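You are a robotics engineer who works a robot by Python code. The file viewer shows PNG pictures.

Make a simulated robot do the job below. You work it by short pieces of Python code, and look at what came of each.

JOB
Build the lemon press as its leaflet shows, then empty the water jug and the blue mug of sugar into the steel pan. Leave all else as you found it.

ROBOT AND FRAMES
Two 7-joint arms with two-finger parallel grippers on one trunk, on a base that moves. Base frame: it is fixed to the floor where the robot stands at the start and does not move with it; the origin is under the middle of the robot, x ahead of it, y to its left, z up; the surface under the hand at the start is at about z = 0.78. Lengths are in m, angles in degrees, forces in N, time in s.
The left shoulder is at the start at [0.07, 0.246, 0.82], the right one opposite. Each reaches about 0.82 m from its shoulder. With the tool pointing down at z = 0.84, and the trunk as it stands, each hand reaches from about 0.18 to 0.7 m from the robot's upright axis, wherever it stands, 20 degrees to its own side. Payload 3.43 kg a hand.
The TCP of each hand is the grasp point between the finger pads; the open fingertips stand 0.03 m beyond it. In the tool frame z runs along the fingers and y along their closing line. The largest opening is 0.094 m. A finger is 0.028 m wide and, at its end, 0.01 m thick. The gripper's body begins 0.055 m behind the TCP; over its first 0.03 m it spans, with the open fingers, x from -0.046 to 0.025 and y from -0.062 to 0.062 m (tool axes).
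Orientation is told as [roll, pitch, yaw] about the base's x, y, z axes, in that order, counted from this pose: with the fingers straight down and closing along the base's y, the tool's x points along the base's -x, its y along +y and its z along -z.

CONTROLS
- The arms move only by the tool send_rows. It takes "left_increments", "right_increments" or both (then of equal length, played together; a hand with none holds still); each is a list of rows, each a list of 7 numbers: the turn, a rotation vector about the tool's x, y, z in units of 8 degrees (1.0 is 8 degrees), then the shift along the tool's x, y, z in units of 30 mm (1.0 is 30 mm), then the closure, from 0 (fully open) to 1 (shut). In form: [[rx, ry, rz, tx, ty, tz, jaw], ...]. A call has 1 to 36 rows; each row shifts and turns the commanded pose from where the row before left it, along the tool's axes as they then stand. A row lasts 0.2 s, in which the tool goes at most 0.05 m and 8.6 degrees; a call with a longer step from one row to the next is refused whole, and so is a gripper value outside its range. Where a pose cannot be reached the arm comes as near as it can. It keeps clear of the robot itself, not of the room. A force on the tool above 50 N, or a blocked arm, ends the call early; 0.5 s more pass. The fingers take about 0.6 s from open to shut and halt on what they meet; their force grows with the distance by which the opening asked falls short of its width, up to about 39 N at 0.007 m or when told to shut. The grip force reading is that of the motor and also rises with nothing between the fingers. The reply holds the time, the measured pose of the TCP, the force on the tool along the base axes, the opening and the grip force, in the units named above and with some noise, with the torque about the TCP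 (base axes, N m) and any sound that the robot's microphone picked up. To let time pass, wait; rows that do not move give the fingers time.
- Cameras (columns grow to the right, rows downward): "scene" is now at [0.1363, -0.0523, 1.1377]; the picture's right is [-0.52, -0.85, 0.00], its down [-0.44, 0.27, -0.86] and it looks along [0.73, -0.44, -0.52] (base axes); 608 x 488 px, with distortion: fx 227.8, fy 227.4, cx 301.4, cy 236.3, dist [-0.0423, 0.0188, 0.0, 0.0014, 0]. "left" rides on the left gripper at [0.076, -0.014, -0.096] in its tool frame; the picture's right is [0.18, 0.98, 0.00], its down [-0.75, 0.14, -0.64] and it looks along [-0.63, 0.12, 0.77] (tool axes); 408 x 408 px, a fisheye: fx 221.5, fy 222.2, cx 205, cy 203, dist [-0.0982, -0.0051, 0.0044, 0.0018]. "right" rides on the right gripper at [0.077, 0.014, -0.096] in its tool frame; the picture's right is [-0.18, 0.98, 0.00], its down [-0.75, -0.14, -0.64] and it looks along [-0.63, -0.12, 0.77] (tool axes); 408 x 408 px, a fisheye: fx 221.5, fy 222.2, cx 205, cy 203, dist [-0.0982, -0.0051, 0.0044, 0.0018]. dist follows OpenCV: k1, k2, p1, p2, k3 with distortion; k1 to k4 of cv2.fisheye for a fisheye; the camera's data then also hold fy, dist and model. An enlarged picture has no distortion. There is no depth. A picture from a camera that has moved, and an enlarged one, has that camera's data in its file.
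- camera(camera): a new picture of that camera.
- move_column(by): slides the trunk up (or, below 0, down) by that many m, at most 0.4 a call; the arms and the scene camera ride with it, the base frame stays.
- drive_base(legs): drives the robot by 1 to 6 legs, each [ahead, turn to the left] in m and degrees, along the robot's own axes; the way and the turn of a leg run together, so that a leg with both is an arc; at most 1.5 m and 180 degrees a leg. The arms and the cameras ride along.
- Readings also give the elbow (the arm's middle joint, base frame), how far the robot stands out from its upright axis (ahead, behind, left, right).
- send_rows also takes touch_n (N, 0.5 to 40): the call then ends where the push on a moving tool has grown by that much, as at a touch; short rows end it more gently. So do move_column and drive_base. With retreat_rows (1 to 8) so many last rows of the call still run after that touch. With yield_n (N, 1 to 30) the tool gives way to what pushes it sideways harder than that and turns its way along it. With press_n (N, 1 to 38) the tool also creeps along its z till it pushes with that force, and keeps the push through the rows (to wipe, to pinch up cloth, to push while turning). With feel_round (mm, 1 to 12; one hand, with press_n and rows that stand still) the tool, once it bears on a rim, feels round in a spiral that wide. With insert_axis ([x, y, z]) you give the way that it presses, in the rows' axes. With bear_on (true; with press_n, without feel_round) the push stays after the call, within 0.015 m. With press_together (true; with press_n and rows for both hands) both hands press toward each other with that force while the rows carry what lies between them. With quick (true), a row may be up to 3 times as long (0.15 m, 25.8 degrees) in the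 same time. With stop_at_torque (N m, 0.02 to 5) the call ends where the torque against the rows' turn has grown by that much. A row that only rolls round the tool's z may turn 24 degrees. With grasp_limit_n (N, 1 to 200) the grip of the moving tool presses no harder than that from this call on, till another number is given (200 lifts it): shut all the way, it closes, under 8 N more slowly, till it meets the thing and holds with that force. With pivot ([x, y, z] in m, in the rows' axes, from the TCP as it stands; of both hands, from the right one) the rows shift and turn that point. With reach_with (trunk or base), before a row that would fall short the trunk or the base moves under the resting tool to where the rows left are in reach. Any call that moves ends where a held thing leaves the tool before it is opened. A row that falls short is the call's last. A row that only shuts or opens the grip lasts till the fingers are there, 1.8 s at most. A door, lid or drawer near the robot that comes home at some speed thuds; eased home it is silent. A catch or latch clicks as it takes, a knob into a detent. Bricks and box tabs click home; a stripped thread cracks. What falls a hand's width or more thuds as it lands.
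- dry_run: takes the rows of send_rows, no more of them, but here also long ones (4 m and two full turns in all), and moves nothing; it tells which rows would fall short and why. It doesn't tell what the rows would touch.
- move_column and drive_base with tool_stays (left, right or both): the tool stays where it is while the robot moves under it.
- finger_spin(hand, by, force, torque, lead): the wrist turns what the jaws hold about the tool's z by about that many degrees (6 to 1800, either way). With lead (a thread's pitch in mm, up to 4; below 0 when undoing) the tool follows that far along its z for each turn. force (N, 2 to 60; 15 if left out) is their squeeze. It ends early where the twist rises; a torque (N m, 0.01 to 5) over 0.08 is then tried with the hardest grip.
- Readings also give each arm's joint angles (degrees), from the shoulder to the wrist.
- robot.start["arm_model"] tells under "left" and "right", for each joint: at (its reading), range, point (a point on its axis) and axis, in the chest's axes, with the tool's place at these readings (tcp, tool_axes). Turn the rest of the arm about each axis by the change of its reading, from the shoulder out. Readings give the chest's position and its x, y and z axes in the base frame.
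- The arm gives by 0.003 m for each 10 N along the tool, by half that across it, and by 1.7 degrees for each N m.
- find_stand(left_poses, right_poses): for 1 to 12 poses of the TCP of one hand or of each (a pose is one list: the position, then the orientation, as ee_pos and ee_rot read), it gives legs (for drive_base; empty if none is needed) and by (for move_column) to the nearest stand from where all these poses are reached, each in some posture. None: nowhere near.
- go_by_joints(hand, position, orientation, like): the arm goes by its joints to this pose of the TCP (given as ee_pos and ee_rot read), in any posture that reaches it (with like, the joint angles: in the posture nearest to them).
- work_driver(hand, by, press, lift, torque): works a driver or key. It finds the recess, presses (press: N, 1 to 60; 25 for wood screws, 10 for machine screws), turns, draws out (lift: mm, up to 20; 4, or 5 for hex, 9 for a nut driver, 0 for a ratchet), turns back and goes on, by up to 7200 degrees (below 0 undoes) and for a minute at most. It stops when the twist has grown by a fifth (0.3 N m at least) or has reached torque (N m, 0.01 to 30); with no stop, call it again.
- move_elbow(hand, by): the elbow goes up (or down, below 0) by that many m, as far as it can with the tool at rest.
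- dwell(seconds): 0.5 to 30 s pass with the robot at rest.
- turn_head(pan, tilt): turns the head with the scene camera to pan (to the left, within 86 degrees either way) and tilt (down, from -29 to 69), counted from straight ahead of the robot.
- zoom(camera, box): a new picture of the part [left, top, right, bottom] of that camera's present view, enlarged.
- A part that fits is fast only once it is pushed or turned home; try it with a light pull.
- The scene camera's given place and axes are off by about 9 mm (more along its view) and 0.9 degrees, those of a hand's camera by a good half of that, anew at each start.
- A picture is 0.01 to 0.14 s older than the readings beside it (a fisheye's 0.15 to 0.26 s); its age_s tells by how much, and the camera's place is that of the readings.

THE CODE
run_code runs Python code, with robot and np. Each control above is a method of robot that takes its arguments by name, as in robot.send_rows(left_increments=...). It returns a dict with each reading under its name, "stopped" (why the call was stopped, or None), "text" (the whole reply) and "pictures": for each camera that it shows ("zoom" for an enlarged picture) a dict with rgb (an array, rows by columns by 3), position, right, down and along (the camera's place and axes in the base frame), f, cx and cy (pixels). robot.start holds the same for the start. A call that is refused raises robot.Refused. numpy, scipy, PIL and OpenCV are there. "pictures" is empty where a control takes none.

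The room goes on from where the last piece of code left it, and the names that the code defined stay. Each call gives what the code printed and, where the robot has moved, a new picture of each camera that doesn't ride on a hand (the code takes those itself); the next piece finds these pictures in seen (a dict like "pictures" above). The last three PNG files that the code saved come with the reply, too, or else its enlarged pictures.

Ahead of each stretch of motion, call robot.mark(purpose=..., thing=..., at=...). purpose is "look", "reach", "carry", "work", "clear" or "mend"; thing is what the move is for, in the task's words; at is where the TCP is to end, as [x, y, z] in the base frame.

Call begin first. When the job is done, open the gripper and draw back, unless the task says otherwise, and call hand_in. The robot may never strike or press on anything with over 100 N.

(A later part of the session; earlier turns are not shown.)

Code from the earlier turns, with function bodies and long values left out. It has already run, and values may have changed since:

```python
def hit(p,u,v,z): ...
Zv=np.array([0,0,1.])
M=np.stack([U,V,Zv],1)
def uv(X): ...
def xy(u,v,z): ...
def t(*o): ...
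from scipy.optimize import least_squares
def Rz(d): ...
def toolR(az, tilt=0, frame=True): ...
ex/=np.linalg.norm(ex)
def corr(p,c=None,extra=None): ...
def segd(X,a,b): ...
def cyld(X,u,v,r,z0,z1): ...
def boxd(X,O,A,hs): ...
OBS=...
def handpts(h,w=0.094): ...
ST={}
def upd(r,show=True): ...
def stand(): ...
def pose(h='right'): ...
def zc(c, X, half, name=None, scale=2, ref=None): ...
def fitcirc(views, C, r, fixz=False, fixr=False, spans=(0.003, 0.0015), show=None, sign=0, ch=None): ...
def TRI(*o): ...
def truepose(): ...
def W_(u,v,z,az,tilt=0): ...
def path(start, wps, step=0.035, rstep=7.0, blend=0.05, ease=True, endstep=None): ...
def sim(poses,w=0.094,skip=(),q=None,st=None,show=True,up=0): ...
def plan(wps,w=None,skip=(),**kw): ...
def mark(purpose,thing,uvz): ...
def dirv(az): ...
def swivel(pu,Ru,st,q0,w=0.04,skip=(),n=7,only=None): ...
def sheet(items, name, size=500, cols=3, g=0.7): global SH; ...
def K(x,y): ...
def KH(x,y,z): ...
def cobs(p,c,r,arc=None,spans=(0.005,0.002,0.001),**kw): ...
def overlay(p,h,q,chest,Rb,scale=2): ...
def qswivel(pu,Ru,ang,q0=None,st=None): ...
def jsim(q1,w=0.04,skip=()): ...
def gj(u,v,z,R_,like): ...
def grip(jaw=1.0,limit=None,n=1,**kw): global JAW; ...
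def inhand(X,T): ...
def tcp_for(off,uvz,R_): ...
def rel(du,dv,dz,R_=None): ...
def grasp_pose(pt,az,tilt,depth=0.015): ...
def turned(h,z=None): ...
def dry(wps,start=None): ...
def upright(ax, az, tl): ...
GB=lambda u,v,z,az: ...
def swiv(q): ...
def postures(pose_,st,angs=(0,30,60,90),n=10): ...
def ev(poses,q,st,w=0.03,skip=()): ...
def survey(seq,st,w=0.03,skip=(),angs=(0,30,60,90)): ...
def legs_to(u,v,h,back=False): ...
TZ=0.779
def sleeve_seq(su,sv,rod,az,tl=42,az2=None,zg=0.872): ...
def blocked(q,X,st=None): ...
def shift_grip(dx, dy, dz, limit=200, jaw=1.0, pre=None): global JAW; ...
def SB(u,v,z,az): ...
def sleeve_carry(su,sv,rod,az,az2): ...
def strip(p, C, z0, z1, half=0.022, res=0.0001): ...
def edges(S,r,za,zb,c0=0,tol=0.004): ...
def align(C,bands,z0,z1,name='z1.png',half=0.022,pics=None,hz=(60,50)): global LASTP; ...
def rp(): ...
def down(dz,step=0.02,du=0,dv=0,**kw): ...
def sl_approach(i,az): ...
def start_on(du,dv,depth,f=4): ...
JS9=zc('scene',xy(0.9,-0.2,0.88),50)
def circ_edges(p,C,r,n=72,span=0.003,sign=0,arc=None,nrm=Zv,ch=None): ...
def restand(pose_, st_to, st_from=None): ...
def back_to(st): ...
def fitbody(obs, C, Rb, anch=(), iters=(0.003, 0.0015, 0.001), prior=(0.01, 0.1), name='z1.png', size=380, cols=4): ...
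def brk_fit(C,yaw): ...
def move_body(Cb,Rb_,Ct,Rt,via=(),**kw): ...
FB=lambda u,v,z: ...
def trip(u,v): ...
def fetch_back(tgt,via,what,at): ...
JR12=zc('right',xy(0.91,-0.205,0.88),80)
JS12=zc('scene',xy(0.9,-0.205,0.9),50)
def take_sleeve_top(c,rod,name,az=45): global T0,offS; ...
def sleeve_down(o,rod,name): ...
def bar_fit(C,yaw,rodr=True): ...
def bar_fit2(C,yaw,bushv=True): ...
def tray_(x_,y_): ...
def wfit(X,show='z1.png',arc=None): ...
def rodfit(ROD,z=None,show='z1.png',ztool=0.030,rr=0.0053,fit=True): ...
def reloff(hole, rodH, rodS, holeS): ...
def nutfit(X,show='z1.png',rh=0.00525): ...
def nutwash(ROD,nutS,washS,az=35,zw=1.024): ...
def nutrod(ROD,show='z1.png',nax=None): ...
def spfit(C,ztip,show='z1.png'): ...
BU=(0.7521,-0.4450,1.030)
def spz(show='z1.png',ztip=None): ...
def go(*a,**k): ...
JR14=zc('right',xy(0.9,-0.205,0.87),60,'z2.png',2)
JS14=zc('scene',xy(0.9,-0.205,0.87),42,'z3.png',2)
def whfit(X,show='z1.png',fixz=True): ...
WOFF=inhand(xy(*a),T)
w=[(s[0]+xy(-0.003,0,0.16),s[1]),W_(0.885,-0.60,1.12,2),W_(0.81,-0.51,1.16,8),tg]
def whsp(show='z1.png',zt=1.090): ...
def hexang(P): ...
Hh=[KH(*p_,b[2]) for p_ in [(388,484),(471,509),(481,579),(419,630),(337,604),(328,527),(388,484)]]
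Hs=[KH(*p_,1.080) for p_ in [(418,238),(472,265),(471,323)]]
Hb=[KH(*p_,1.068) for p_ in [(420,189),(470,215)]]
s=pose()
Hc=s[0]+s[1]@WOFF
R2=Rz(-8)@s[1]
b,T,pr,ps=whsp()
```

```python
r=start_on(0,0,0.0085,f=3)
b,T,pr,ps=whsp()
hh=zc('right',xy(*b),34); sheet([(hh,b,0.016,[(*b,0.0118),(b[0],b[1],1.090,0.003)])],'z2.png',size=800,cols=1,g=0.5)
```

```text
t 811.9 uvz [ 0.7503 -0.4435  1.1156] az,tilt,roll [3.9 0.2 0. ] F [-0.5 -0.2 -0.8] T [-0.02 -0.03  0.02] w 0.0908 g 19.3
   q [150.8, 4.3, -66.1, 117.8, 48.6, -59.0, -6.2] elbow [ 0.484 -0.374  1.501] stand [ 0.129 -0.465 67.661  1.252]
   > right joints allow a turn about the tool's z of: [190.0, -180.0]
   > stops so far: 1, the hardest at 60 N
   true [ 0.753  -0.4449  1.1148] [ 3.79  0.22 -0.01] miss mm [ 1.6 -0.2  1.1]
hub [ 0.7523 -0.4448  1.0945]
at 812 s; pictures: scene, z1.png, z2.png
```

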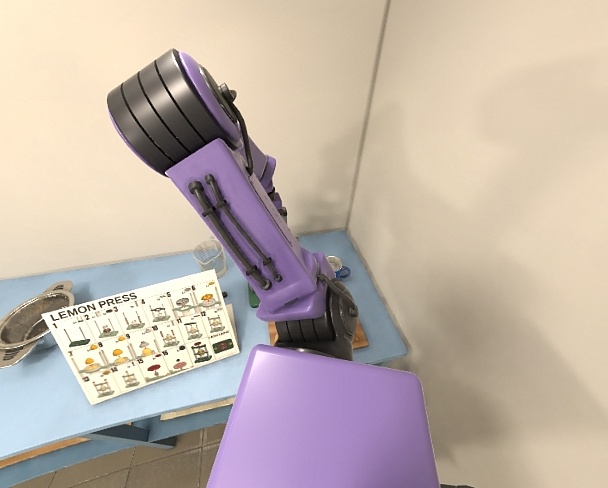

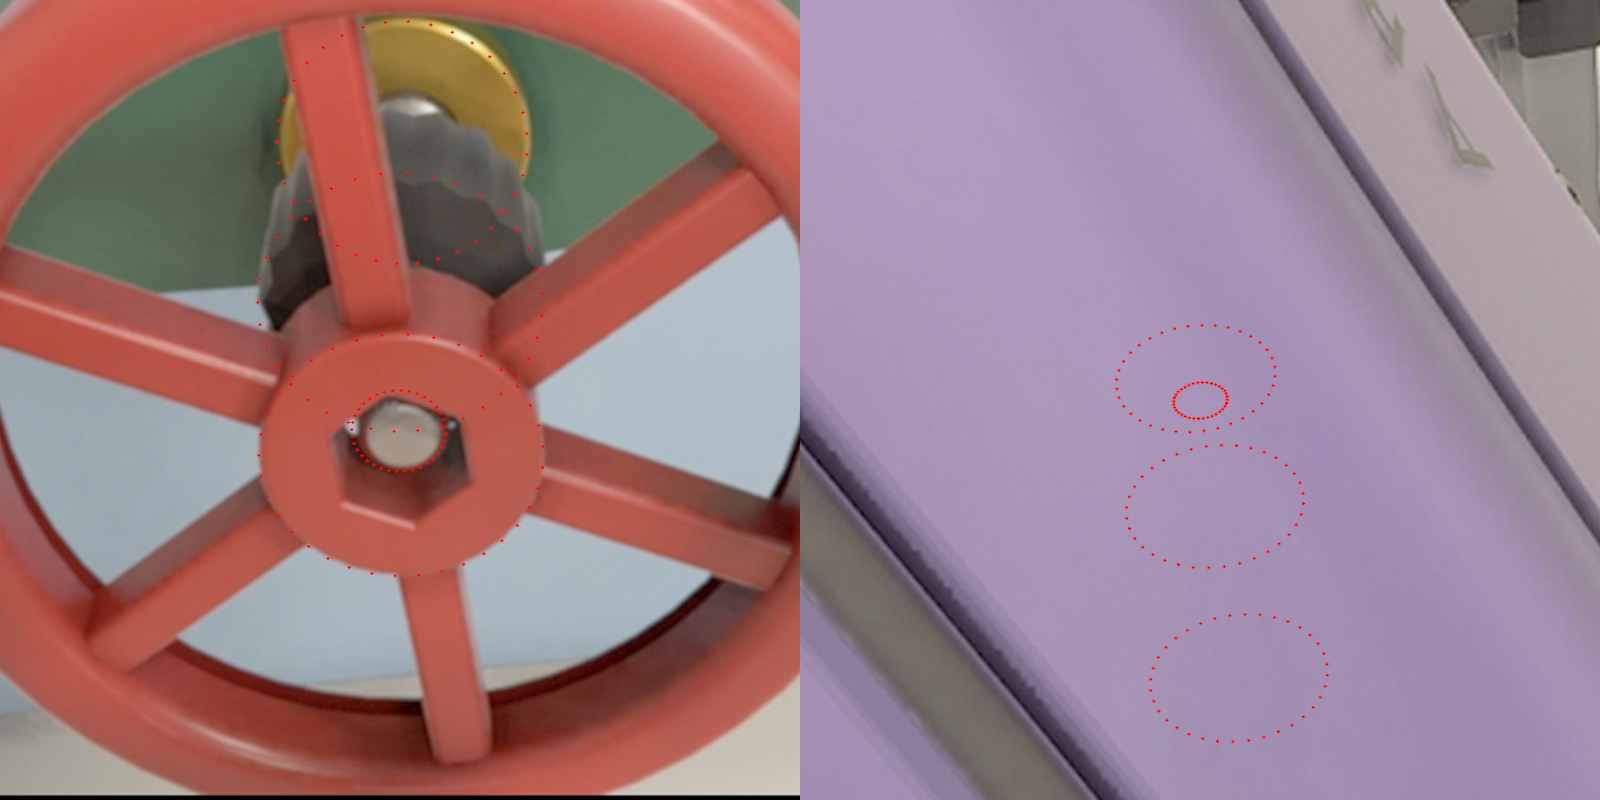

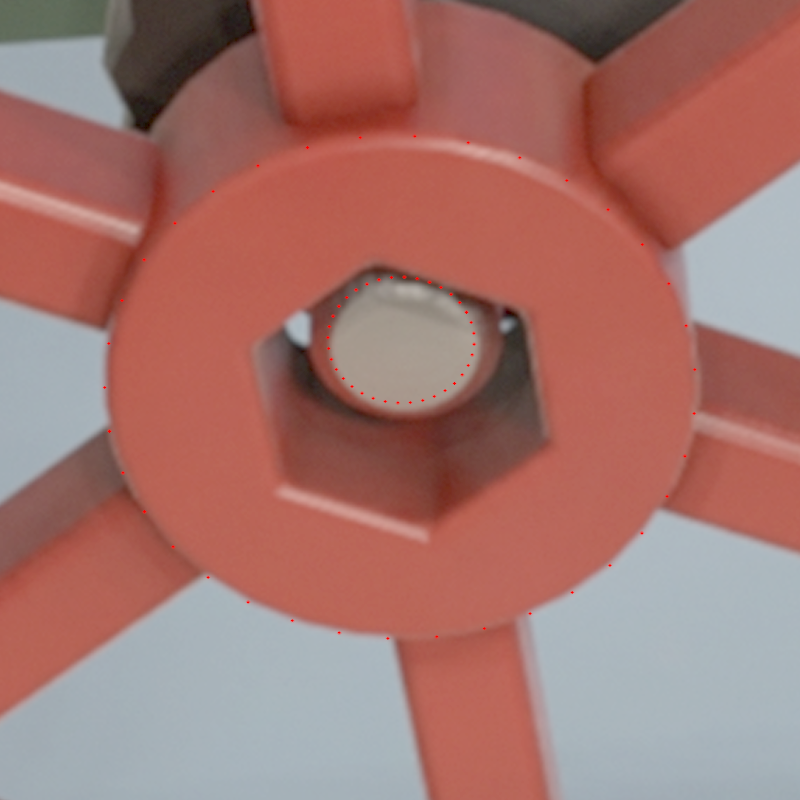

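```python
r=start_on(0.0002,0.0002,0.018,f=4)
b,T,pr,ps=whsp()
hh=zc('right',xy(*b),34); sheet([(hh,b,0.016,[(*b,0.0118),(b[0],b[1],1.090,0.003)])],'z2.png',size=800,cols=1,g=0.5)
```

```text
t 813.6 uvz [ 0.7523 -0.444   1.1031] az,tilt,roll [ 3.9  0.2 -0.1] F [-0.6 -1.7  0.8] T [-0.04  0.01  0.01] w 0.0908 g 19.2
   q [150.2, 5.7, -65.1, 118.1, 48.6, -56.6, -7.4] elbow [ 0.492 -0.375  1.496] stand [ 0.128 -0.465 67.661  1.252]
   STOPPED: stopped in row 5 (right hand): the force on the tool changed by as much as was asked; the commanded pose now lies on the row's line, as far along as the tool got
   > right joints allow a turn about the tool's z of: [190.0, -190.0]
   > stops so far: 1, the hardest at 60 N
   > stopped in row 5 (right hand): the force on the tool changed by as much as was asked; the commanded pose now lies on the row's line, as far along as the tool got
   true [ 0.7528 -0.4448  1.1025] [ 3.93  0.11 -0.04] miss mm [ 2.3 -1.5  4.9]
hub [ 0.752  -0.4447  1.0822]
at 814 s; pictures: scene, z1.png, z2.png
```

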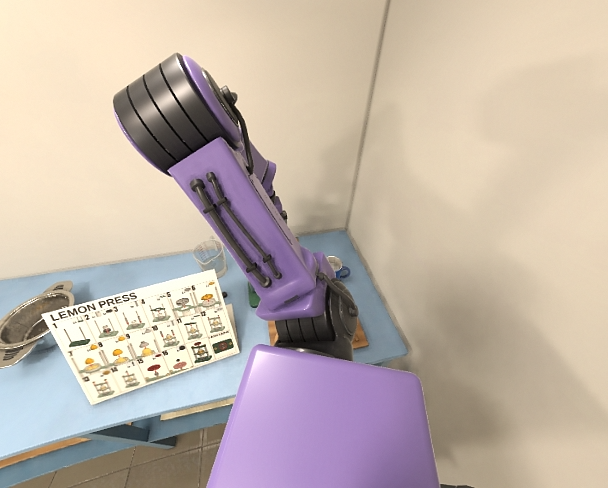

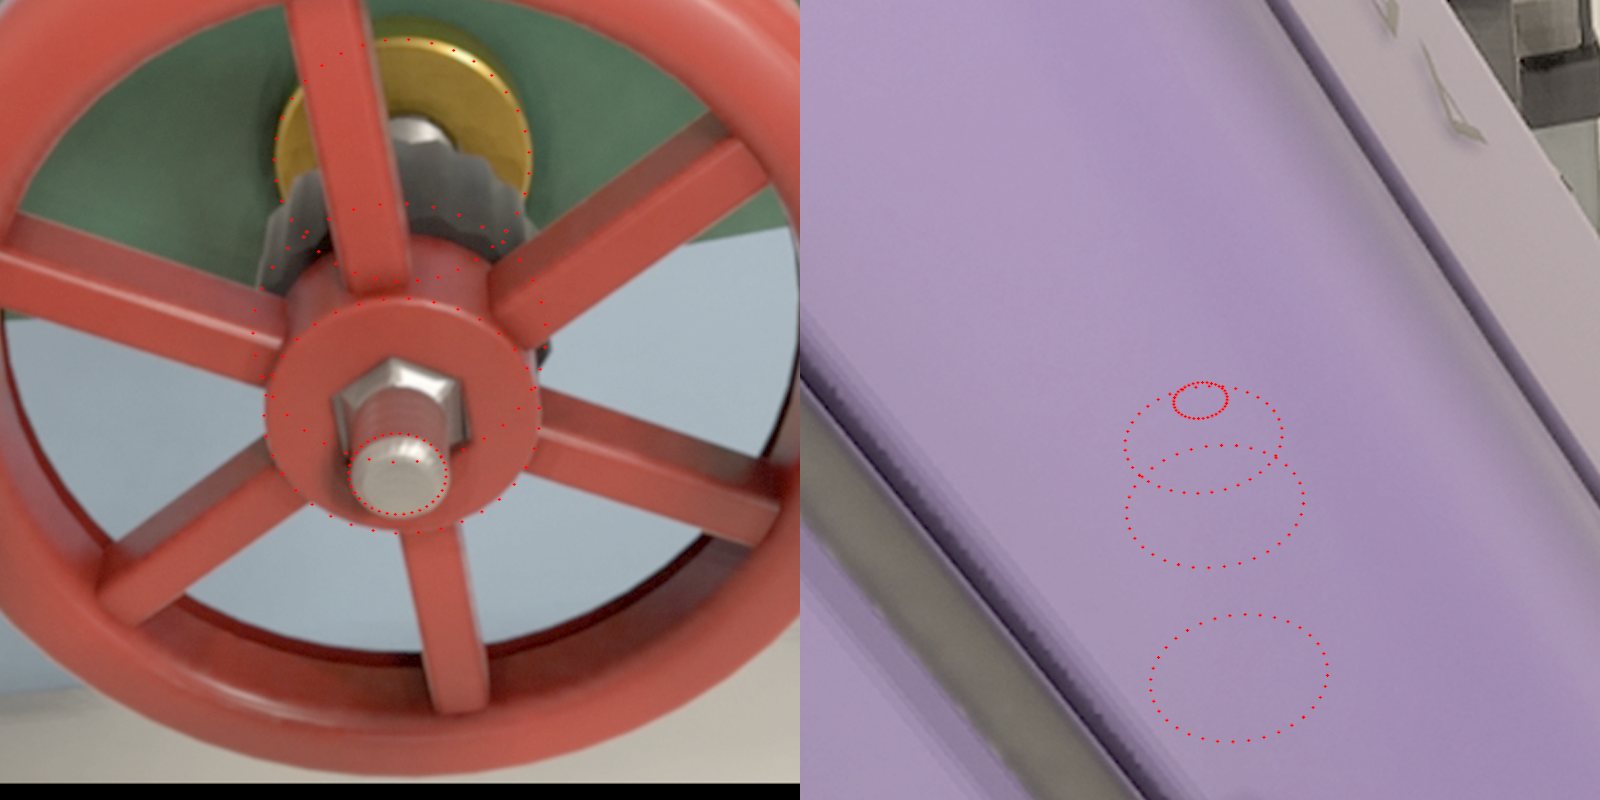

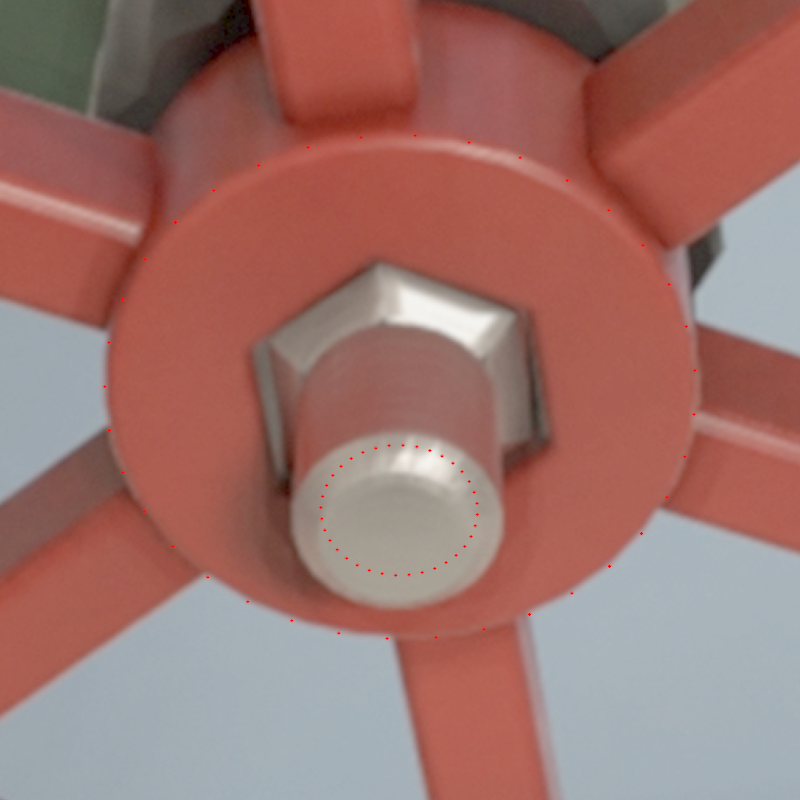

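```python
mark('work','hand wheel',(BU[0],BU[1],1.101))
r=robot.send_rows(right_increments=[[0,0,0,0,0,0,1.0]]*6,press_n=12); upd(r); print(r['text'][-160:]); print([l for l in r['text'].split('\n') if 'sound' in l.lower() or 'click' in l.lower()])
b,T,pr,ps=whsp()
hh2=zc('right',xy(*b),34); sheet([(hh2,b,0.016,[(*b,0.0118),(b[0],b[1],1.090,0.003)])],'z2.png',size=800,cols=1,g=0.5)
```

```text
t 814.9 uvz [ 0.7523 -0.444   1.1029] az,tilt,roll [ 3.8  0.5 -0.1] F [-0.5  0.  10.6] T [ 0.    0.05 -0.02] w 0.0908 g 19.0
   q [150.1, 6.1, -65.0, 117.8, 48.6, -56.3, -7.6] elbow [ 0.493 -0.374  1.495] stand [ 0.127 -0.465 67.661  1.252]
   > right joints allow a turn about the tool's z of: [190.0, -190.0]
   > stops so far: 1, the hardest at 60 N
2]
chest axes: [[0.6863, 0.7273, 0.0006], [-0.7273, 0.6863, -0.0015], [-0.0015, 0.0006, 1.0]]
head pan, tilt: [-80.0, 44.0]
stops so far: 1, the hardest at 60 N
[]
hub [ 0.7519 -0.4439  1.0824]
at 815 s; pictures: scene, z1.png, z2.png
```

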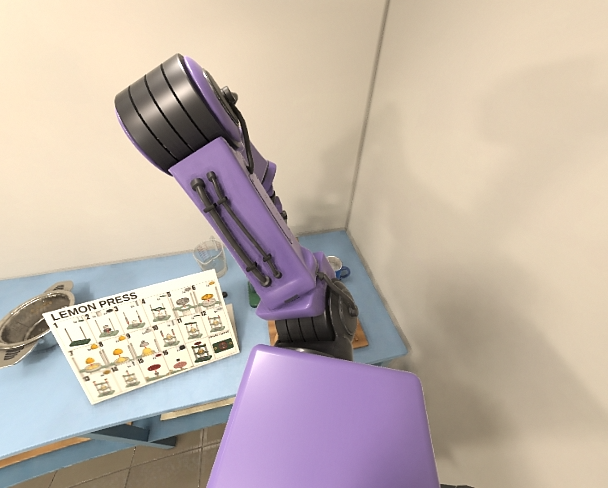

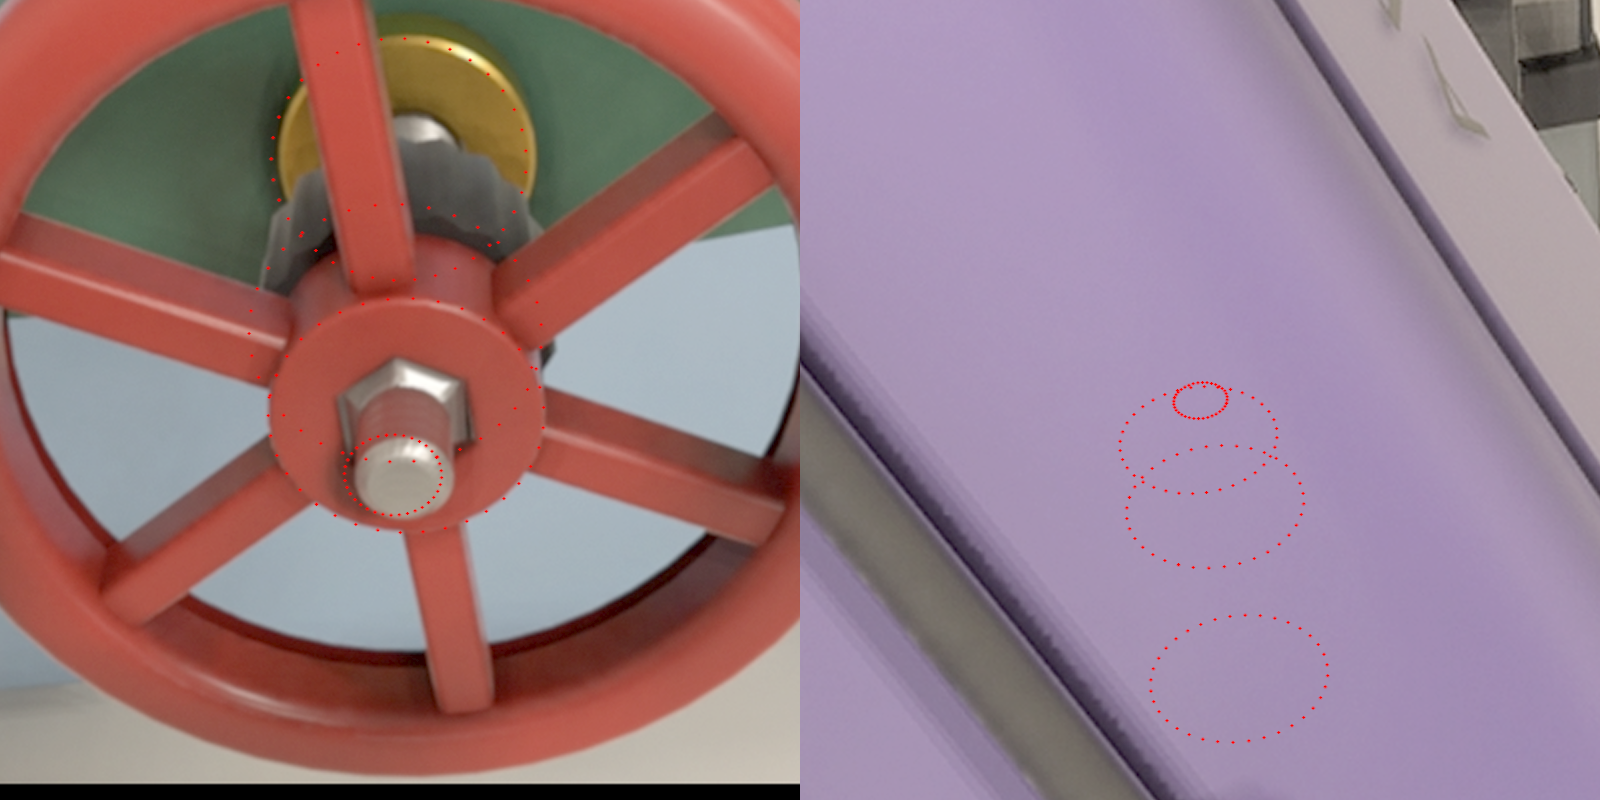

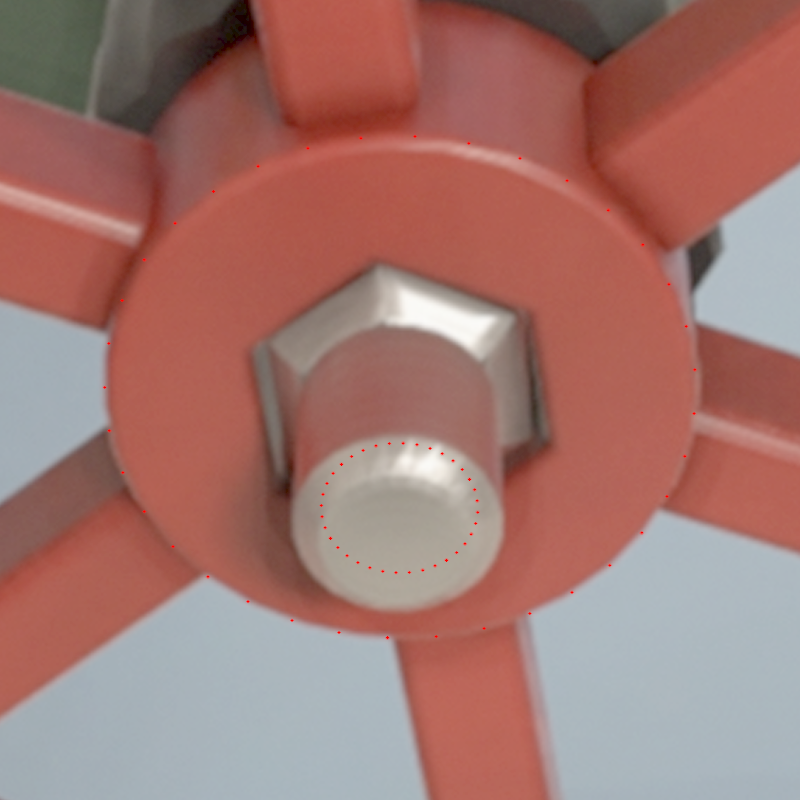

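```python
JC=(0.9,-0.205,0.87)
js=zc('scene',xy(*JC),42); jl=zc('left',xy(*JC),40)
cs=[(0.9,-0.205,0.95,0.056),(0.9,-0.205,0.78,0.048)]
sheet([(JS9,JC,0.11,cs),(JS12,JC,0.11,cs),(JR12,JC,0.11,cs),(JR14,JC,0.11,cs),(js,JC,0.11,cs),(jl,JC,0.11,cs)],'z1.png',size=600,g=0.9)
for p_ in (JS9,JS12,JR12,JR14,js,jl): print(uv(corr(p_)['position']).round(3))
```

```text
[ 0.217 -0.01   1.567]
[ 0.231 -0.352  1.567]
[ 0.758 -0.279  1.231]
[ 0.687 -0.067  1.217]
[ 0.226 -0.441  1.567]
[-0.027  0.084  1.497]
at 815 s; pictures: z1.png
```

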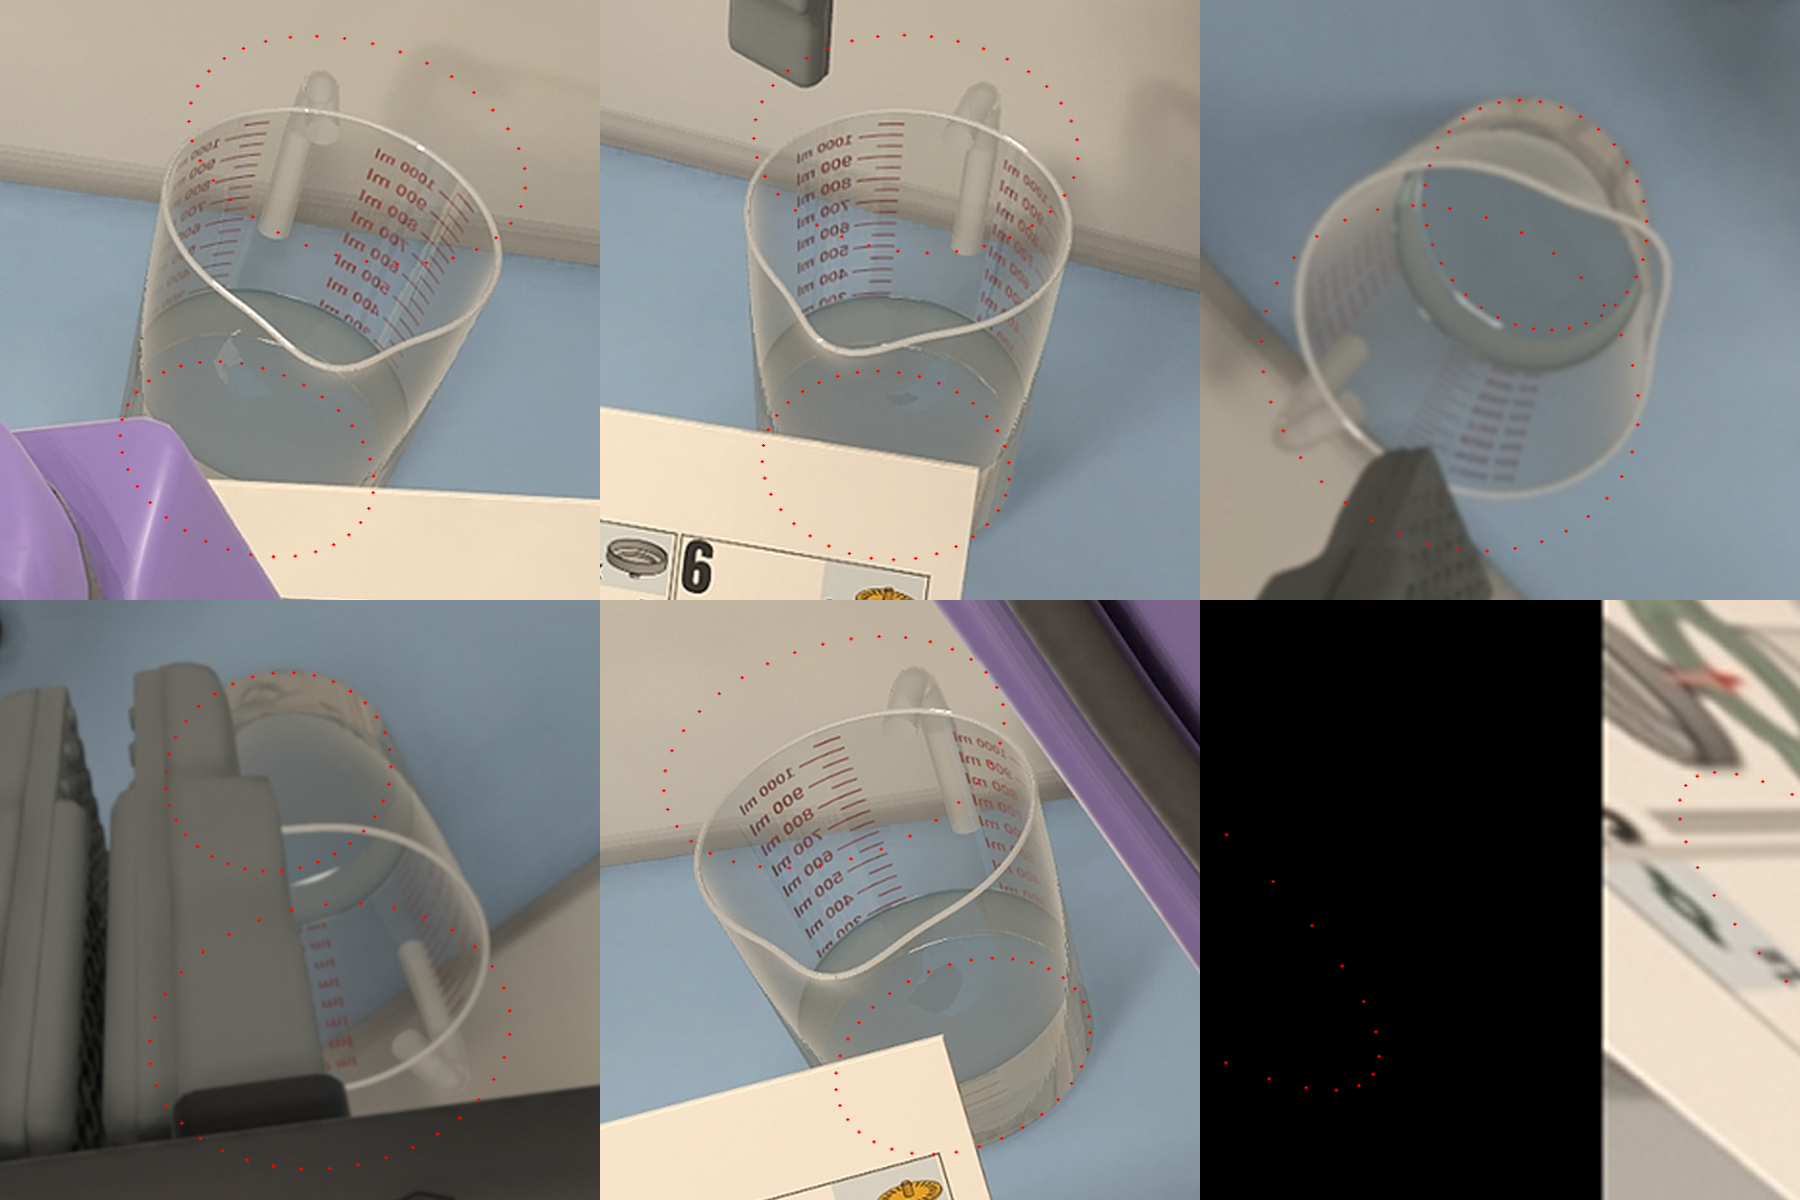

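```python
rim=[(163,190),(200,128),(260,110),(340,114),(420,148),(480,205),(499,255),(746,210),(775,150),(850,115),(910,110),(1000,135),(1060,190),(1070,225),(1297,290),(1330,205),(1400,166),(1320,395),(1440,487),(1510,496),(1600,460),(330,827),(420,850),(480,915),(485,980),(440,1045),(697,865),(730,790),(810,733),(920,711),(1000,735),(1033,785)]
cl=[K(*p_) for p_ in rim]
def f(x): return [np.linalg.norm(uv(hit(corr(p),u_,v_,x[2]))[:2]-x[:2])-x[3] for p,u_,v_ in cl]
s_=least_squares(f,[0.9,-0.205,0.92,0.055],x_scale=0.001); JR=s_.x; print('rim',JR.round(4),np.abs(s_.fun).mean())
JSP=TRI(K(338,368),K(848,352),K(1666,250),K(830,977)); print('spout',JSP)
JHB=TRI(K(274,232),K(966,248),K(1357,350),K(410,948),K(963,827)); print('handle bottom',JHB)
JHA=TRI(K(322,130),K(962,135),K(1350,408),K(402,1045),K(900,722)); print('attach',JHA)
JHT=TRI(K(322,88),K(985,97),K(1285,432),K(452,1080),K(913,682)); print('top',JHT)
JC=(JR[0],JR[1],0.86)
cs=[(*JR[:3],JR[3]),(JR[0],JR[1],0.779,0.05),(JR[0],JR[1],0.822,0.0505)]; ms=[JSP[0],JHB[0],JHA[0],JHT[0]]
sheet([(JS9,JC,0.11,cs,ms),(JS12,JC,0.11,cs,ms),(JR12,JC,0.11,cs,ms),(JR14,JC,0.11,cs,ms),(js,JC,0.11,cs,ms),(JS14,JC,0.11,cs,ms)],'z1.png',size=600,g=0.9)
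```

```text
rim [ 0.9015 -0.205   0.9107  0.0576] 0.0005767798625929215
spout (array([ 0.8265, -0.2022,  0.9159]), array([0.0009, 0.0029, 0.0022, 0.0022]))
handle bottom (array([ 0.9862, -0.21  ,  0.8186]), array([0.0009, 0.0009, 0.0012, 0.0006, 0.001 ]))
attach (array([ 0.9578, -0.2093,  0.9032]), array([0.001 , 0.0008, 0.0003, 0.0016, 0.0012]))
top (array([ 0.99  , -0.2112,  0.8959]), array([0.0009, 0.0007, 0.0015, 0.0007, 0.0014]))
at 815 s; pictures: z1.png
```

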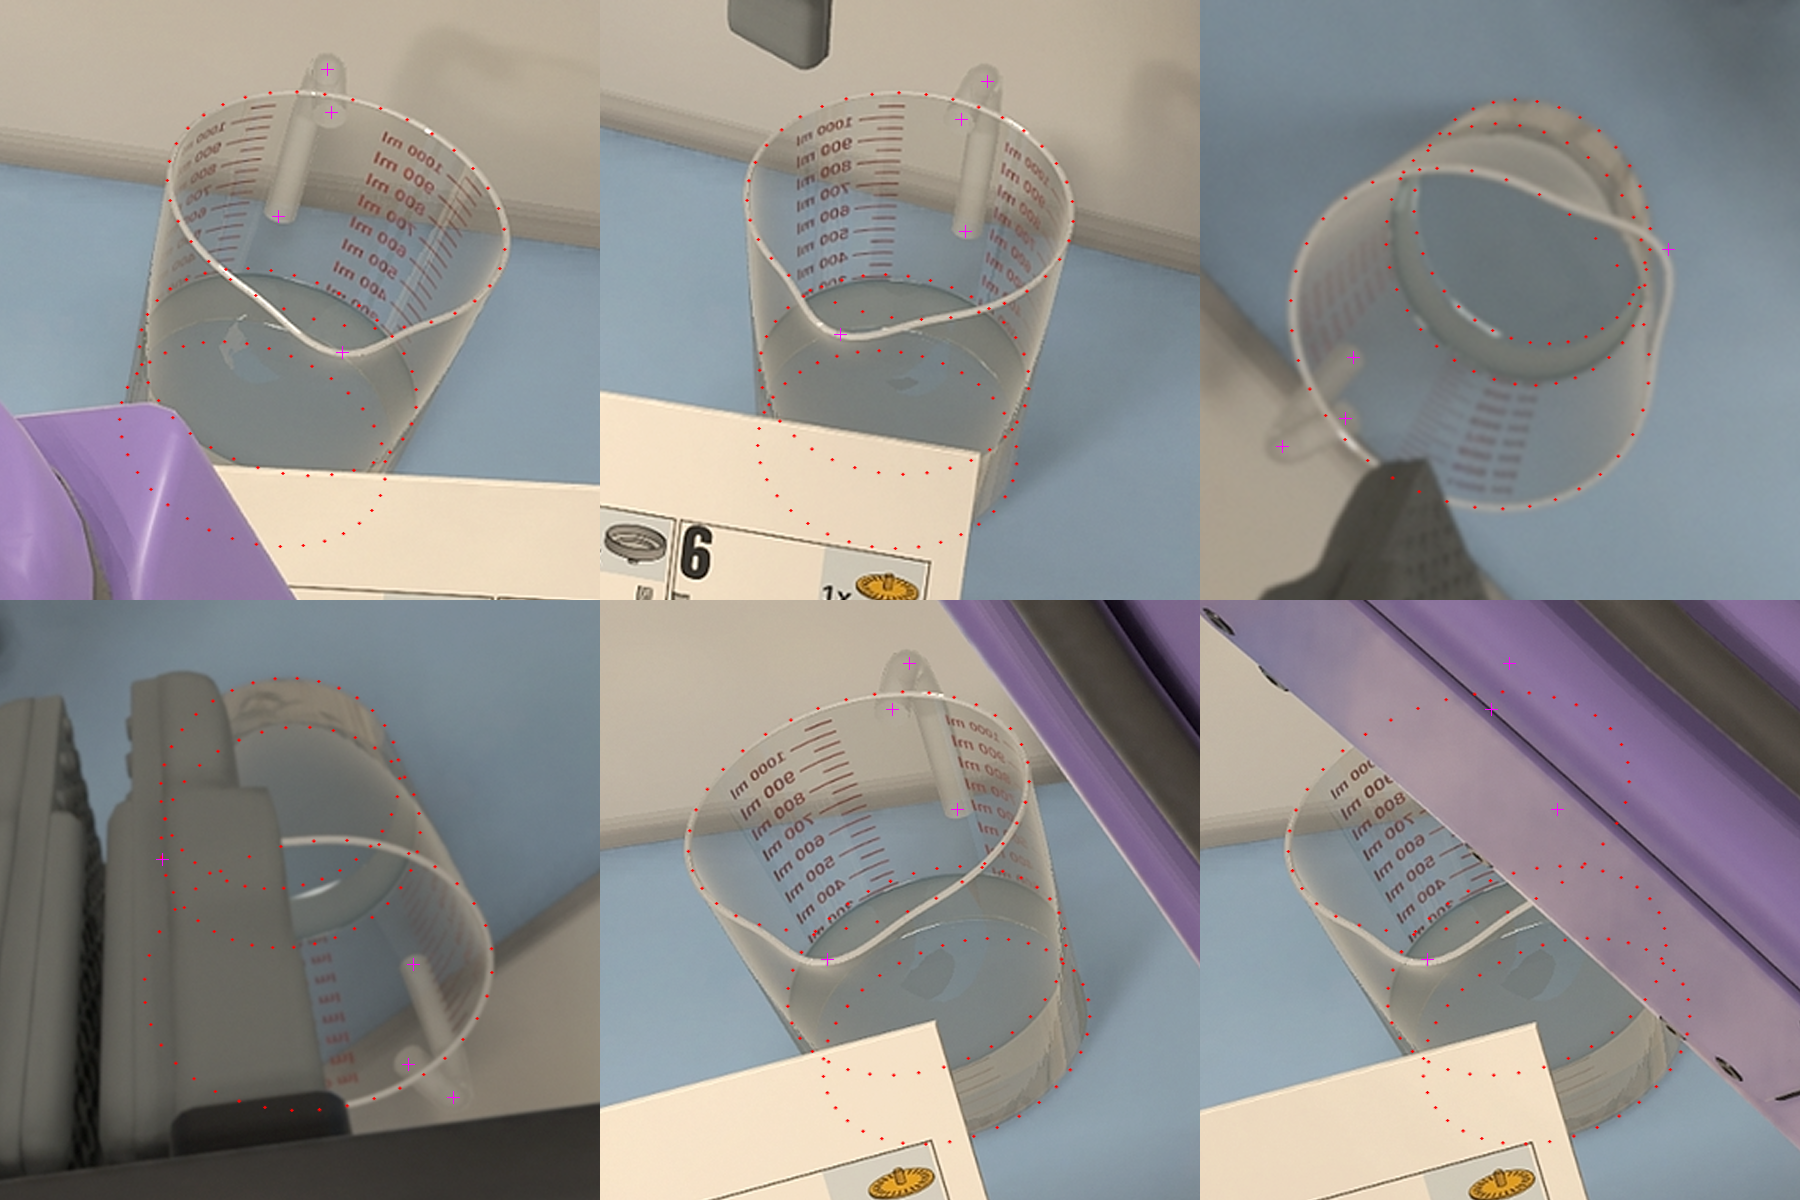

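```python
JG=(0.9015,-0.205)
OBS['jug']=lambda X: np.minimum(np.minimum(cyld(X,*JG,0.059,TZ,0.913),segd(X,(0.86,-0.203,0.87),(0.835,-0.202,0.907))-0.011),segd(X,(0.988,-0.21,0.82),(0.988,-0.21,0.897))-0.007)
OBS['wheel']=lambda X: np.minimum(cyld(X,*BU[:2],0.046,1.069,1.083),cyld(X,*BU[:2],0.011,1.069,1.096))
OBS['leafstand']=lambda X: boxd(X,np.array([0.60,-0.08,0.782]),np.stack([uv(ex),np.cross(Zv,uv(ex)),Zv],1),np.array([0.215,0.095,0.004]))
OBS['pbase']=lambda X: boxd(X,np.array([0.752,-0.444,0.787]),np.eye(3),np.array([0.065,0.108,0.008]))
CP=(0.7661,-0.2441,0.791)
st=stand(); q0=np.array(ST['right_joint angles'])
def handclr(P_,R_,w,skip=()):
    F,B,C=handpts('right',w); out=[]
    W=np.array([[0,0,-z_,0.045] for z_ in (0.15,0.175,0.2)])
    for pn,(X,r) in {'fing':(F,0),'body':(B,0),'cam':(C[:2,:3],C[:2,3]),'wrist':(W[:,:3],W[:,3])}.items():
        Xw=uv(X@R_.T+P_)
        for n,f_ in OBS.items():
            if n in skip or (pn=='fing' and n=='table'): continue
            out.append(((f_(Xw)-r).min(),pn,n))
    return min(out)
for az in range(-180,180,15):
    c=min(handclr(*W_(CP[0],CP[1],z_,az),0.034) for z_ in np.arange(0.814,1.10,0.015))
    print(az,'%.3f'%c[0],c[1:],end=' | ')
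```

```text
-180 -0.013 ('cam', 'jug') | -165 -0.021 ('cam', 'jug') | -150 -0.021 ('cam', 'jug') | -135 -0.024 ('cam', 'jug') | -120 -0.009 ('cam', 'jug') | -105 0.008 ('body', 'leaflet') | -90 0.008 ('body', 'jug') | -75 0.005 ('body', 'jug') | -60 0.008 ('body', 'leaflet') | -45 0.006 ('cam', 'leaflet') | -30 -0.013 ('cam', 'leaflet') | -15 -0.025 ('cam', 'leaflet') | 0 -0.033 ('cam', 'leaflet') | 15 -0.032 ('cam', 'leaflet') | 30 -0.033 ('cam', 'leaflet') | 45 -0.016 ('cam', 'leaflet') | 60 0.004 ('cam', 'leaflet') | 75 -0.002 ('cam', 'bar') | 90 -0.016 ('cam', 'bar') | 105 -0.009 ('cam', 'bar') | 120 0.008 ('body', 'leaflet') | 135 0.006 ('body', 'jug') | 150 0.005 ('body', 'jug') | 165 0.007 ('cam', 'jug') |
at 815 s; pictures: none, as the robot has not moved
```

```python
azs=list(range(-120,31,15))
print('z    ',azs)
for z_ in (0.814,0.83,0.85,0.87,0.89,0.91,0.93,0.95,0.97,0.99,1.01):
    row=[]
    for az in azs:
        offs=[(0,0)] if z_<0.82 else [(a_,b_) for a_ in (-0.015,0,0.015,0.03) for b_ in (-0.03,-0.015,0,0.02)]
        best=max((handclr(*W_(CP[0]+a_,CP[1]+b_,z_,az),0.034)[0],a_,b_) for a_,b_ in offs)
        row.append('%2d(%d,%d)'%(best[0]*1e3,best[1]*1e3,best[2]*1e3))
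    print(z_,' '.join(row))
```

```text
z     [-120, -105, -90, -75, -60, -45, -30, -15, 0, 15, 30]
0.814 -9(0,0) 10(0,0)  7(0,0)  4(0,0)  8(0,0)  6(0,0)  5(0,0) 19(0,0) 15(0,0) 20(0,0) 21(0,0)
0.83 14(-15,20) 16(0,0) 19(0,-15) 18(0,-30) 17(0,-30) 16(0,-15) 14(-15,20) 19(0,0) 17(15,-15) 17(15,-30) 26(15,-30)
0.85 18(-15,20) 22(0,-15) 25(0,-30) 23(0,-30) 22(0,-30) 16(0,-15) 16(-15,20) 13(0,0) 15(15,-15) 15(30,-30) 16(15,-30)
0.87 31(30,-30) 26(0,-15) 25(0,-30) 25(0,-30) 24(0,-30) 21(0,-15) 18(15,-30) 14(30,-30) 13(30,-30) 13(30,-15) 19(30,-30)
0.89 38(30,-30) 34(30,-30) 32(15,-15) 32(30,-30) 29(15,-15) 25(15,-15) 25(30,-15) 14(30,-15) 10(30,20)  6(30,20) 10(30,-30)
0.91 36(30,-30) 34(30,-30) 28(30,-30) 29(30,-30) 25(15,0) 24(30,-15) 17(30,-15)  6(30,20)  0(30,20) -4(30,20)  3(30,-30)
0.93 35(30,-30) 33(30,-30) 28(30,-30) 29(30,-30) 27(30,-15) 27(30,-15) 15(30,0)  3(30,20) -6(30,20) -9(-15,-30) -1(30,-30)
0.95 35(30,-30) 33(30,-30) 29(30,-15) 31(30,-15) 29(30,-15) 29(30,-15) 20(30,0)  9(30,20)  1(30,20)  1(-15,-30)  5(-15,-30)
0.97 37(30,0) 35(30,0) 37(30,-15) 37(30,-15) 34(30,-15) 33(30,0) 31(30,0) 22(30,20) 16(30,20) 14(30,20) 18(30,-30)
0.99 43(30,20) 40(30,20) 42(30,20) 43(30,20) 40(30,20) 42(30,20) 46(30,0) 39(30,20) 34(30,20) 32(30,20) 35(30,-30)
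1.01 51(30,20) 48(30,20) 50(30,20) 50(30,20) 48(30,20) 50(30,20) 56(30,20) 56(30,20) 52(30,20) 50(30,20) 51(30,20)
at 815 s; pictures: none, as the robot has not moved
```

```python
az=-103
Rg=toolR(az,0); xoff=0.005
G=xy(CP[0],CP[1],0.8135)-Rg[:,0]*xoff; print(uv(G))
g=uv(G)
s=pose()
wA=[(s[0]+[0,0,0.05],s[1]),W_(0.775,-0.34,1.15,-55),W_(g[0]+0.024,g[1]-0.012,1.08,az)]
wB=[W_(g[0]+0.024,g[1]-0.018,0.90,az),W_(g[0]+0.006,g[1]-0.012,0.86,az)]
wC=[W_(g[0],g[1]-0.003,0.835,az),(G,Rg)]
q=plan(wA+wB,w=0.034,skip=('wheel','spindle'),blend=0.02)
sim(path(wB[-1],wC,step=0.01),0.034,q=q)
sim(path(wA[-1],wB,step=0.015),0.034,q=sim(path(s,wA),0.09,skip=('wheel','spindle')))
```

```text
[ 0.765  -0.249   0.8135]
sim n 25 err 0.000 q [100.   4. -43.  86.  84. -52. 106.] elbow [ 0.529 -0.246  1.283] [('body-jug', 0.02, 24), ('arm-leaflet', 0.022, 24), ('body-leaflet', 0.027, 19), ('cam-jug', 0.03, 24)]
dry: every row is in reach
sim n 8 err 0.000 q [ 93.   5. -40.  79.  85. -49. 108.] elbow [ 0.533 -0.246  1.246] [('arm-leaflet', -0.012, 7), ('cam-jug', 0.01, 7), ('fing-leafstand', 0.012, 6), ('body-jug', 0.019, 6)]
sim n 19 err 0.000 q [125.  -4. -58.  94.  74. -75. 121.] elbow [ 0.481 -0.267  1.404] [('fing-leaflet', 0.04, 17), ('fing-rodL', 0.049, 0), ('fing-rodR', 0.05, 0), ('fing-nuts', 0.05, 0)]
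sim n 18 err 0.000 q [100.   4. -43.  86.  85. -52. 106.] elbow [ 0.529 -0.246  1.283] [('body-jug', 0.02, 16), ('arm-leaflet', 0.022, 17), ('body-leaflet', 0.027, 11), ('cam-jug', 0.03, 17)]
at 815 s; pictures: scene
```

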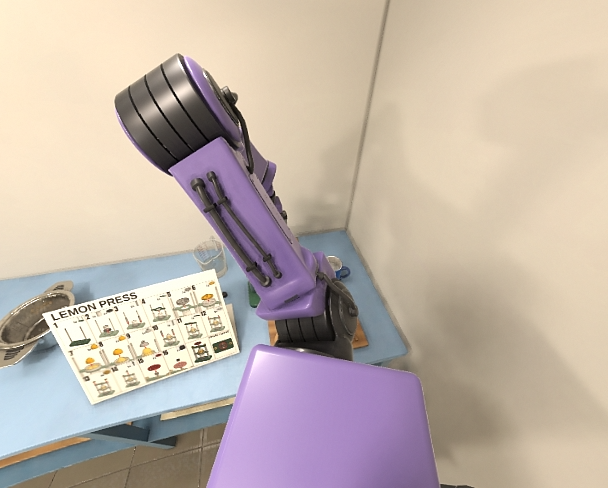

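```python
top=wA[-1]
for ang in (0,10,20,35):
    q,e=qswivel(uv(top[0]),M.T@top[1],ang,q0=np.array([125,-4,-58,94,74,-75,121.]))
    print(ang,q.round(),round(e,4)); q2=sim(path(top,wB+wC,step=0.012,blend=0.015),0.034,q=q)
    if ang in (10,20): jsim(q,0.06)
```

```text
0 [149.  22. -32.  94.  15. -57. 148.] 0.0
sim n 25 err 0.000 q [107.  32. -11.  79.  12. -29. 140.] elbow [ 0.62  -0.334  1.294] [('arm-leaflet', 0.007, 24), ('cam-jug', 0.01, 24), ('fing-leafstand', 0.012, 24), ('body-jug', 0.019, 23)]
10 [154.  28. -27.  94.   3. -58. 157.] 0.0
sim n 25 err 0.000 q [108.  37.  -6.  79.  -4. -29. 151.] elbow [ 0.632 -0.353  1.294] [('arm-leaflet', 0.009, 24), ('cam-jug', 0.01, 24), ('fing-leafstand', 0.012, 24), ('body-jug', 0.019, 23)]
[ 0.752 -0.444  1.1  ] [4.  0.3 0. ] -0.005 ('fing', 'wheel')
[ 0.755 -0.413  1.084] [-16.4  -2.7  -2.6] -0.011 ('fing', 'spindle')
[ 0.761 -0.379  1.072] [-36.9  -2.2  -5.4] -0.003 ('fing', 'wheel')
[ 0.768 -0.342  1.067] [-58.1   0.3  -5.8] 0.001 ('fing', 'nuts')
[ 0.777 -0.302  1.069] [-80.    1.9  -3.4] 0.024 ('fing', 'nuts')
[ 0.789 -0.261  1.08 ] [-103.   -0.    0.] 0.053 ('fing', 'leaflet')
20 [158.  35. -23.  94.  -9. -61. 166.] 0.0
sim n 25 err 0.000 q [108.  43.  -1.  79. -18. -31. 161.] elbow [ 0.643 -0.374  1.291] [('arm-leaflet', 0.01, 24), ('cam-jug', 0.01, 24), ('fing-leafstand', 0.012, 24), ('body-jug', 0.019, 23)]
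[ 0.752 -0.444  1.1  ] [4.  0.3 0. ] -0.005 ('fing', 'wheel')
[ 0.75  -0.415  1.079] [-16.1  -4.3  -3.4] -0.011 ('fing', 'spindle')
[ 0.752 -0.381  1.065] [-36.2  -3.9  -7.5] -0.006 ('fing', 'wheel')
[ 0.759 -0.344  1.06 ] [-57.3  -0.2  -8.4] 0.001 ('fing', 'nuts')
[ 0.772 -0.303  1.064] [-79.4   2.3  -5. ] 0.023 ('fing', 'nuts')
[ 0.789 -0.261  1.08 ] [-103.   -0.    0.] 0.053 ('fing', 'leaflet')
35 [160.  40. -21.  94. -16. -64. 172.] 0.0
sim n 25 err 0.000 q [108.  46.   3.  79. -27. -33. 167.] elbow [ 0.65  -0.388  1.287] [('cam-jug', 0.01, 24), ('arm-leaflet', 0.011, 24), ('fing-leafstand', 0.012, 24), ('body-jug', 0.019, 23)]
at 815 s; pictures: none, as the robot has not moved
```

```python
for stt in ((0.130,-0.36,90,1.253),(0.130,-0.32,90,1.253),(0.130,-0.27,90,1.253),(0.135,-0.28,80,1.253)):
    for ang in (-20,0,20):
        q,e=qswivel(uv(top[0]),M.T@top[1],ang,q0=np.array([149,22,-32,94,15,-57,120.]),st=stt)
        print(stt,ang,q.round(),end=' '); q2=sim(path(top,wB+wC,step=0.012,blend=0.015),0.034,q=q,st=stt,skip=('leafstand','jug'))
```

```text
(0.13, -0.36, 90, 1.253) -20 [158.  27. -87. 109.  42. -55. 101.] sim n 25 err 0.000 q [145.  67. -61.  96.  35. -18.  89.] elbow [ 0.653 -0.227  1.319] [('arm-leaflet', 0.018, 24), ('body-leaflet', 0.027, 13), ('body-bar', 0.039, 14), ('cam-bar', 0.039, 17)]
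(0.13, -0.36, 90, 1.253) 0 [170.  28. -86. 109.  25. -51. 112.] sim n 25 err 0.000 q [157.  69. -68.  96.  14. -16. 105.] elbow [ 0.656 -0.25   1.321] [('arm-leaflet', 0.018, 24), ('body-leaflet', 0.027, 13), ('body-bar', 0.039, 14), ('cam-bar', 0.039, 17)]
(0.13, -0.36, 90, 1.253) 20 [170.  28. -86. 109.  25. -51. 112.] sim n 25 err 0.000 q [157.  69. -68.  96.  14. -16. 105.] elbow [ 0.656 -0.25   1.321] [('arm-leaflet', 0.018, 24), ('body-leaflet', 0.027, 13), ('body-bar', 0.039, 14), ('cam-bar', 0.039, 17)]
(0.13, -0.32, 90, 1.253) -20 [161.  29. -93. 109.  42. -55.  95.] sim n 25 err 0.000 q [157.  69. -75.  96.  37. -18.  81.] elbow [ 0.657 -0.214  1.32 ] [('arm-leaflet', 0.019, 24), ('body-leaflet', 0.027, 13), ('body-bar', 0.039, 14), ('cam-bar', 0.039, 17)]
(0.13, -0.32, 90, 1.253) 0 [170.  28. -92. 109.  29. -52. 103.] sim n 25 err 0.000 q [166.  70. -80.  96.  24. -16.  91.] elbow [ 0.658 -0.228  1.321] [('arm-leaflet', 0.019, 24), ('body-leaflet', 0.027, 13), ('body-bar', 0.039, 14), ('cam-bar', 0.039, 17)]
(0.13, -0.32, 90, 1.253) 20 [170.  28. -92. 109.  29. -51. 103.] sim n 25 err 0.000 q [166.  70. -80.  96.  24. -16.  91.] elbow [ 0.658 -0.228  1.321] [('arm-leaflet', 0.019, 24), ('body-leaflet', 0.027, 13), ('body-bar', 0.039, 14), ('cam-bar', 0.039, 17)]
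(0.13, -0.27, 90, 1.253) -20 [ 165.   31. -100.  108.   42.  -55.   89.] sim n 25 err 0.000 q [170.  71. -91.  96.  45. -20.  69.] elbow [ 0.66  -0.189  1.317] [('arm-leaflet', 0.02, 24), ('body-leaflet', 0.027, 13), ('body-bar', 0.039, 14), ('cam-bar', 0.039, 17)]
(0.13, -0.27, 90, 1.253) 0 [ 170.   31. -100.  108.   35.  -53.   93.] sim n 25 err 0.000 q [170.  71. -91.  96.  45. -20.  69.] elbow [ 0.66  -0.189  1.317] [('arm-leaflet', 0.02, 24), ('body-leaflet', 0.027, 13), ('body-bar', 0.039, 14), ('cam-bar', 0.039, 17)]
(0.13, -0.27, 90, 1.253) 20 [ 170.   31. -100.  108.   35.  -53.   93.] sim n 25 err 0.000 q [170.  71. -91.  96.  45. -20.  69.] elbow [ 0.66  -0.189  1.317] [('arm-leaflet', 0.02, 24), ('body-leaflet', 0.027, 13), ('body-bar', 0.039, 14), ('cam-bar', 0.039, 17)]
(0.135, -0.28, 80, 1.253) -20 [157.  23. -82. 112.  43. -53.  94.] sim n 25 err 0.000 q [140.  64. -54.  99.  36. -15.  80.] elbow [ 0.67  -0.219  1.324] [('arm-leaflet', 0.022, 24), ('body-leaflet', 0.027, 13), ('body-bar', 0.039, 14), ('cam-bar', 0.039, 17)]
(0.135, -0.28, 80, 1.253) 0 [170.  25. -80. 112.  22. -49. 108.] sim n 25 err 0.000 q [151.  66. -60.  99.  10. -13. 101.] elbow [ 0.671 -0.244  1.326] [('arm-leaflet', 0.021, 24), ('body-leaflet', 0.027, 13), ('body-bar', 0.039, 14), ('cam-bar', 0.039, 17)]
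(0.135, -0.28, 80, 1.253) 20 [170.  25. -80. 112.  21. -49. 108.] sim n 25 err 0.000 q [151.  66. -60.  99.  10. -13. 101.] elbow [ 0.671 -0.244  1.326] [('arm-leaflet', 0.021, 24), ('body-leaflet', 0.027, 13), ('body-bar', 0.039, 14), ('cam-bar', 0.039, 17)]
at 815 s; pictures: none, as the robot has not moved
```

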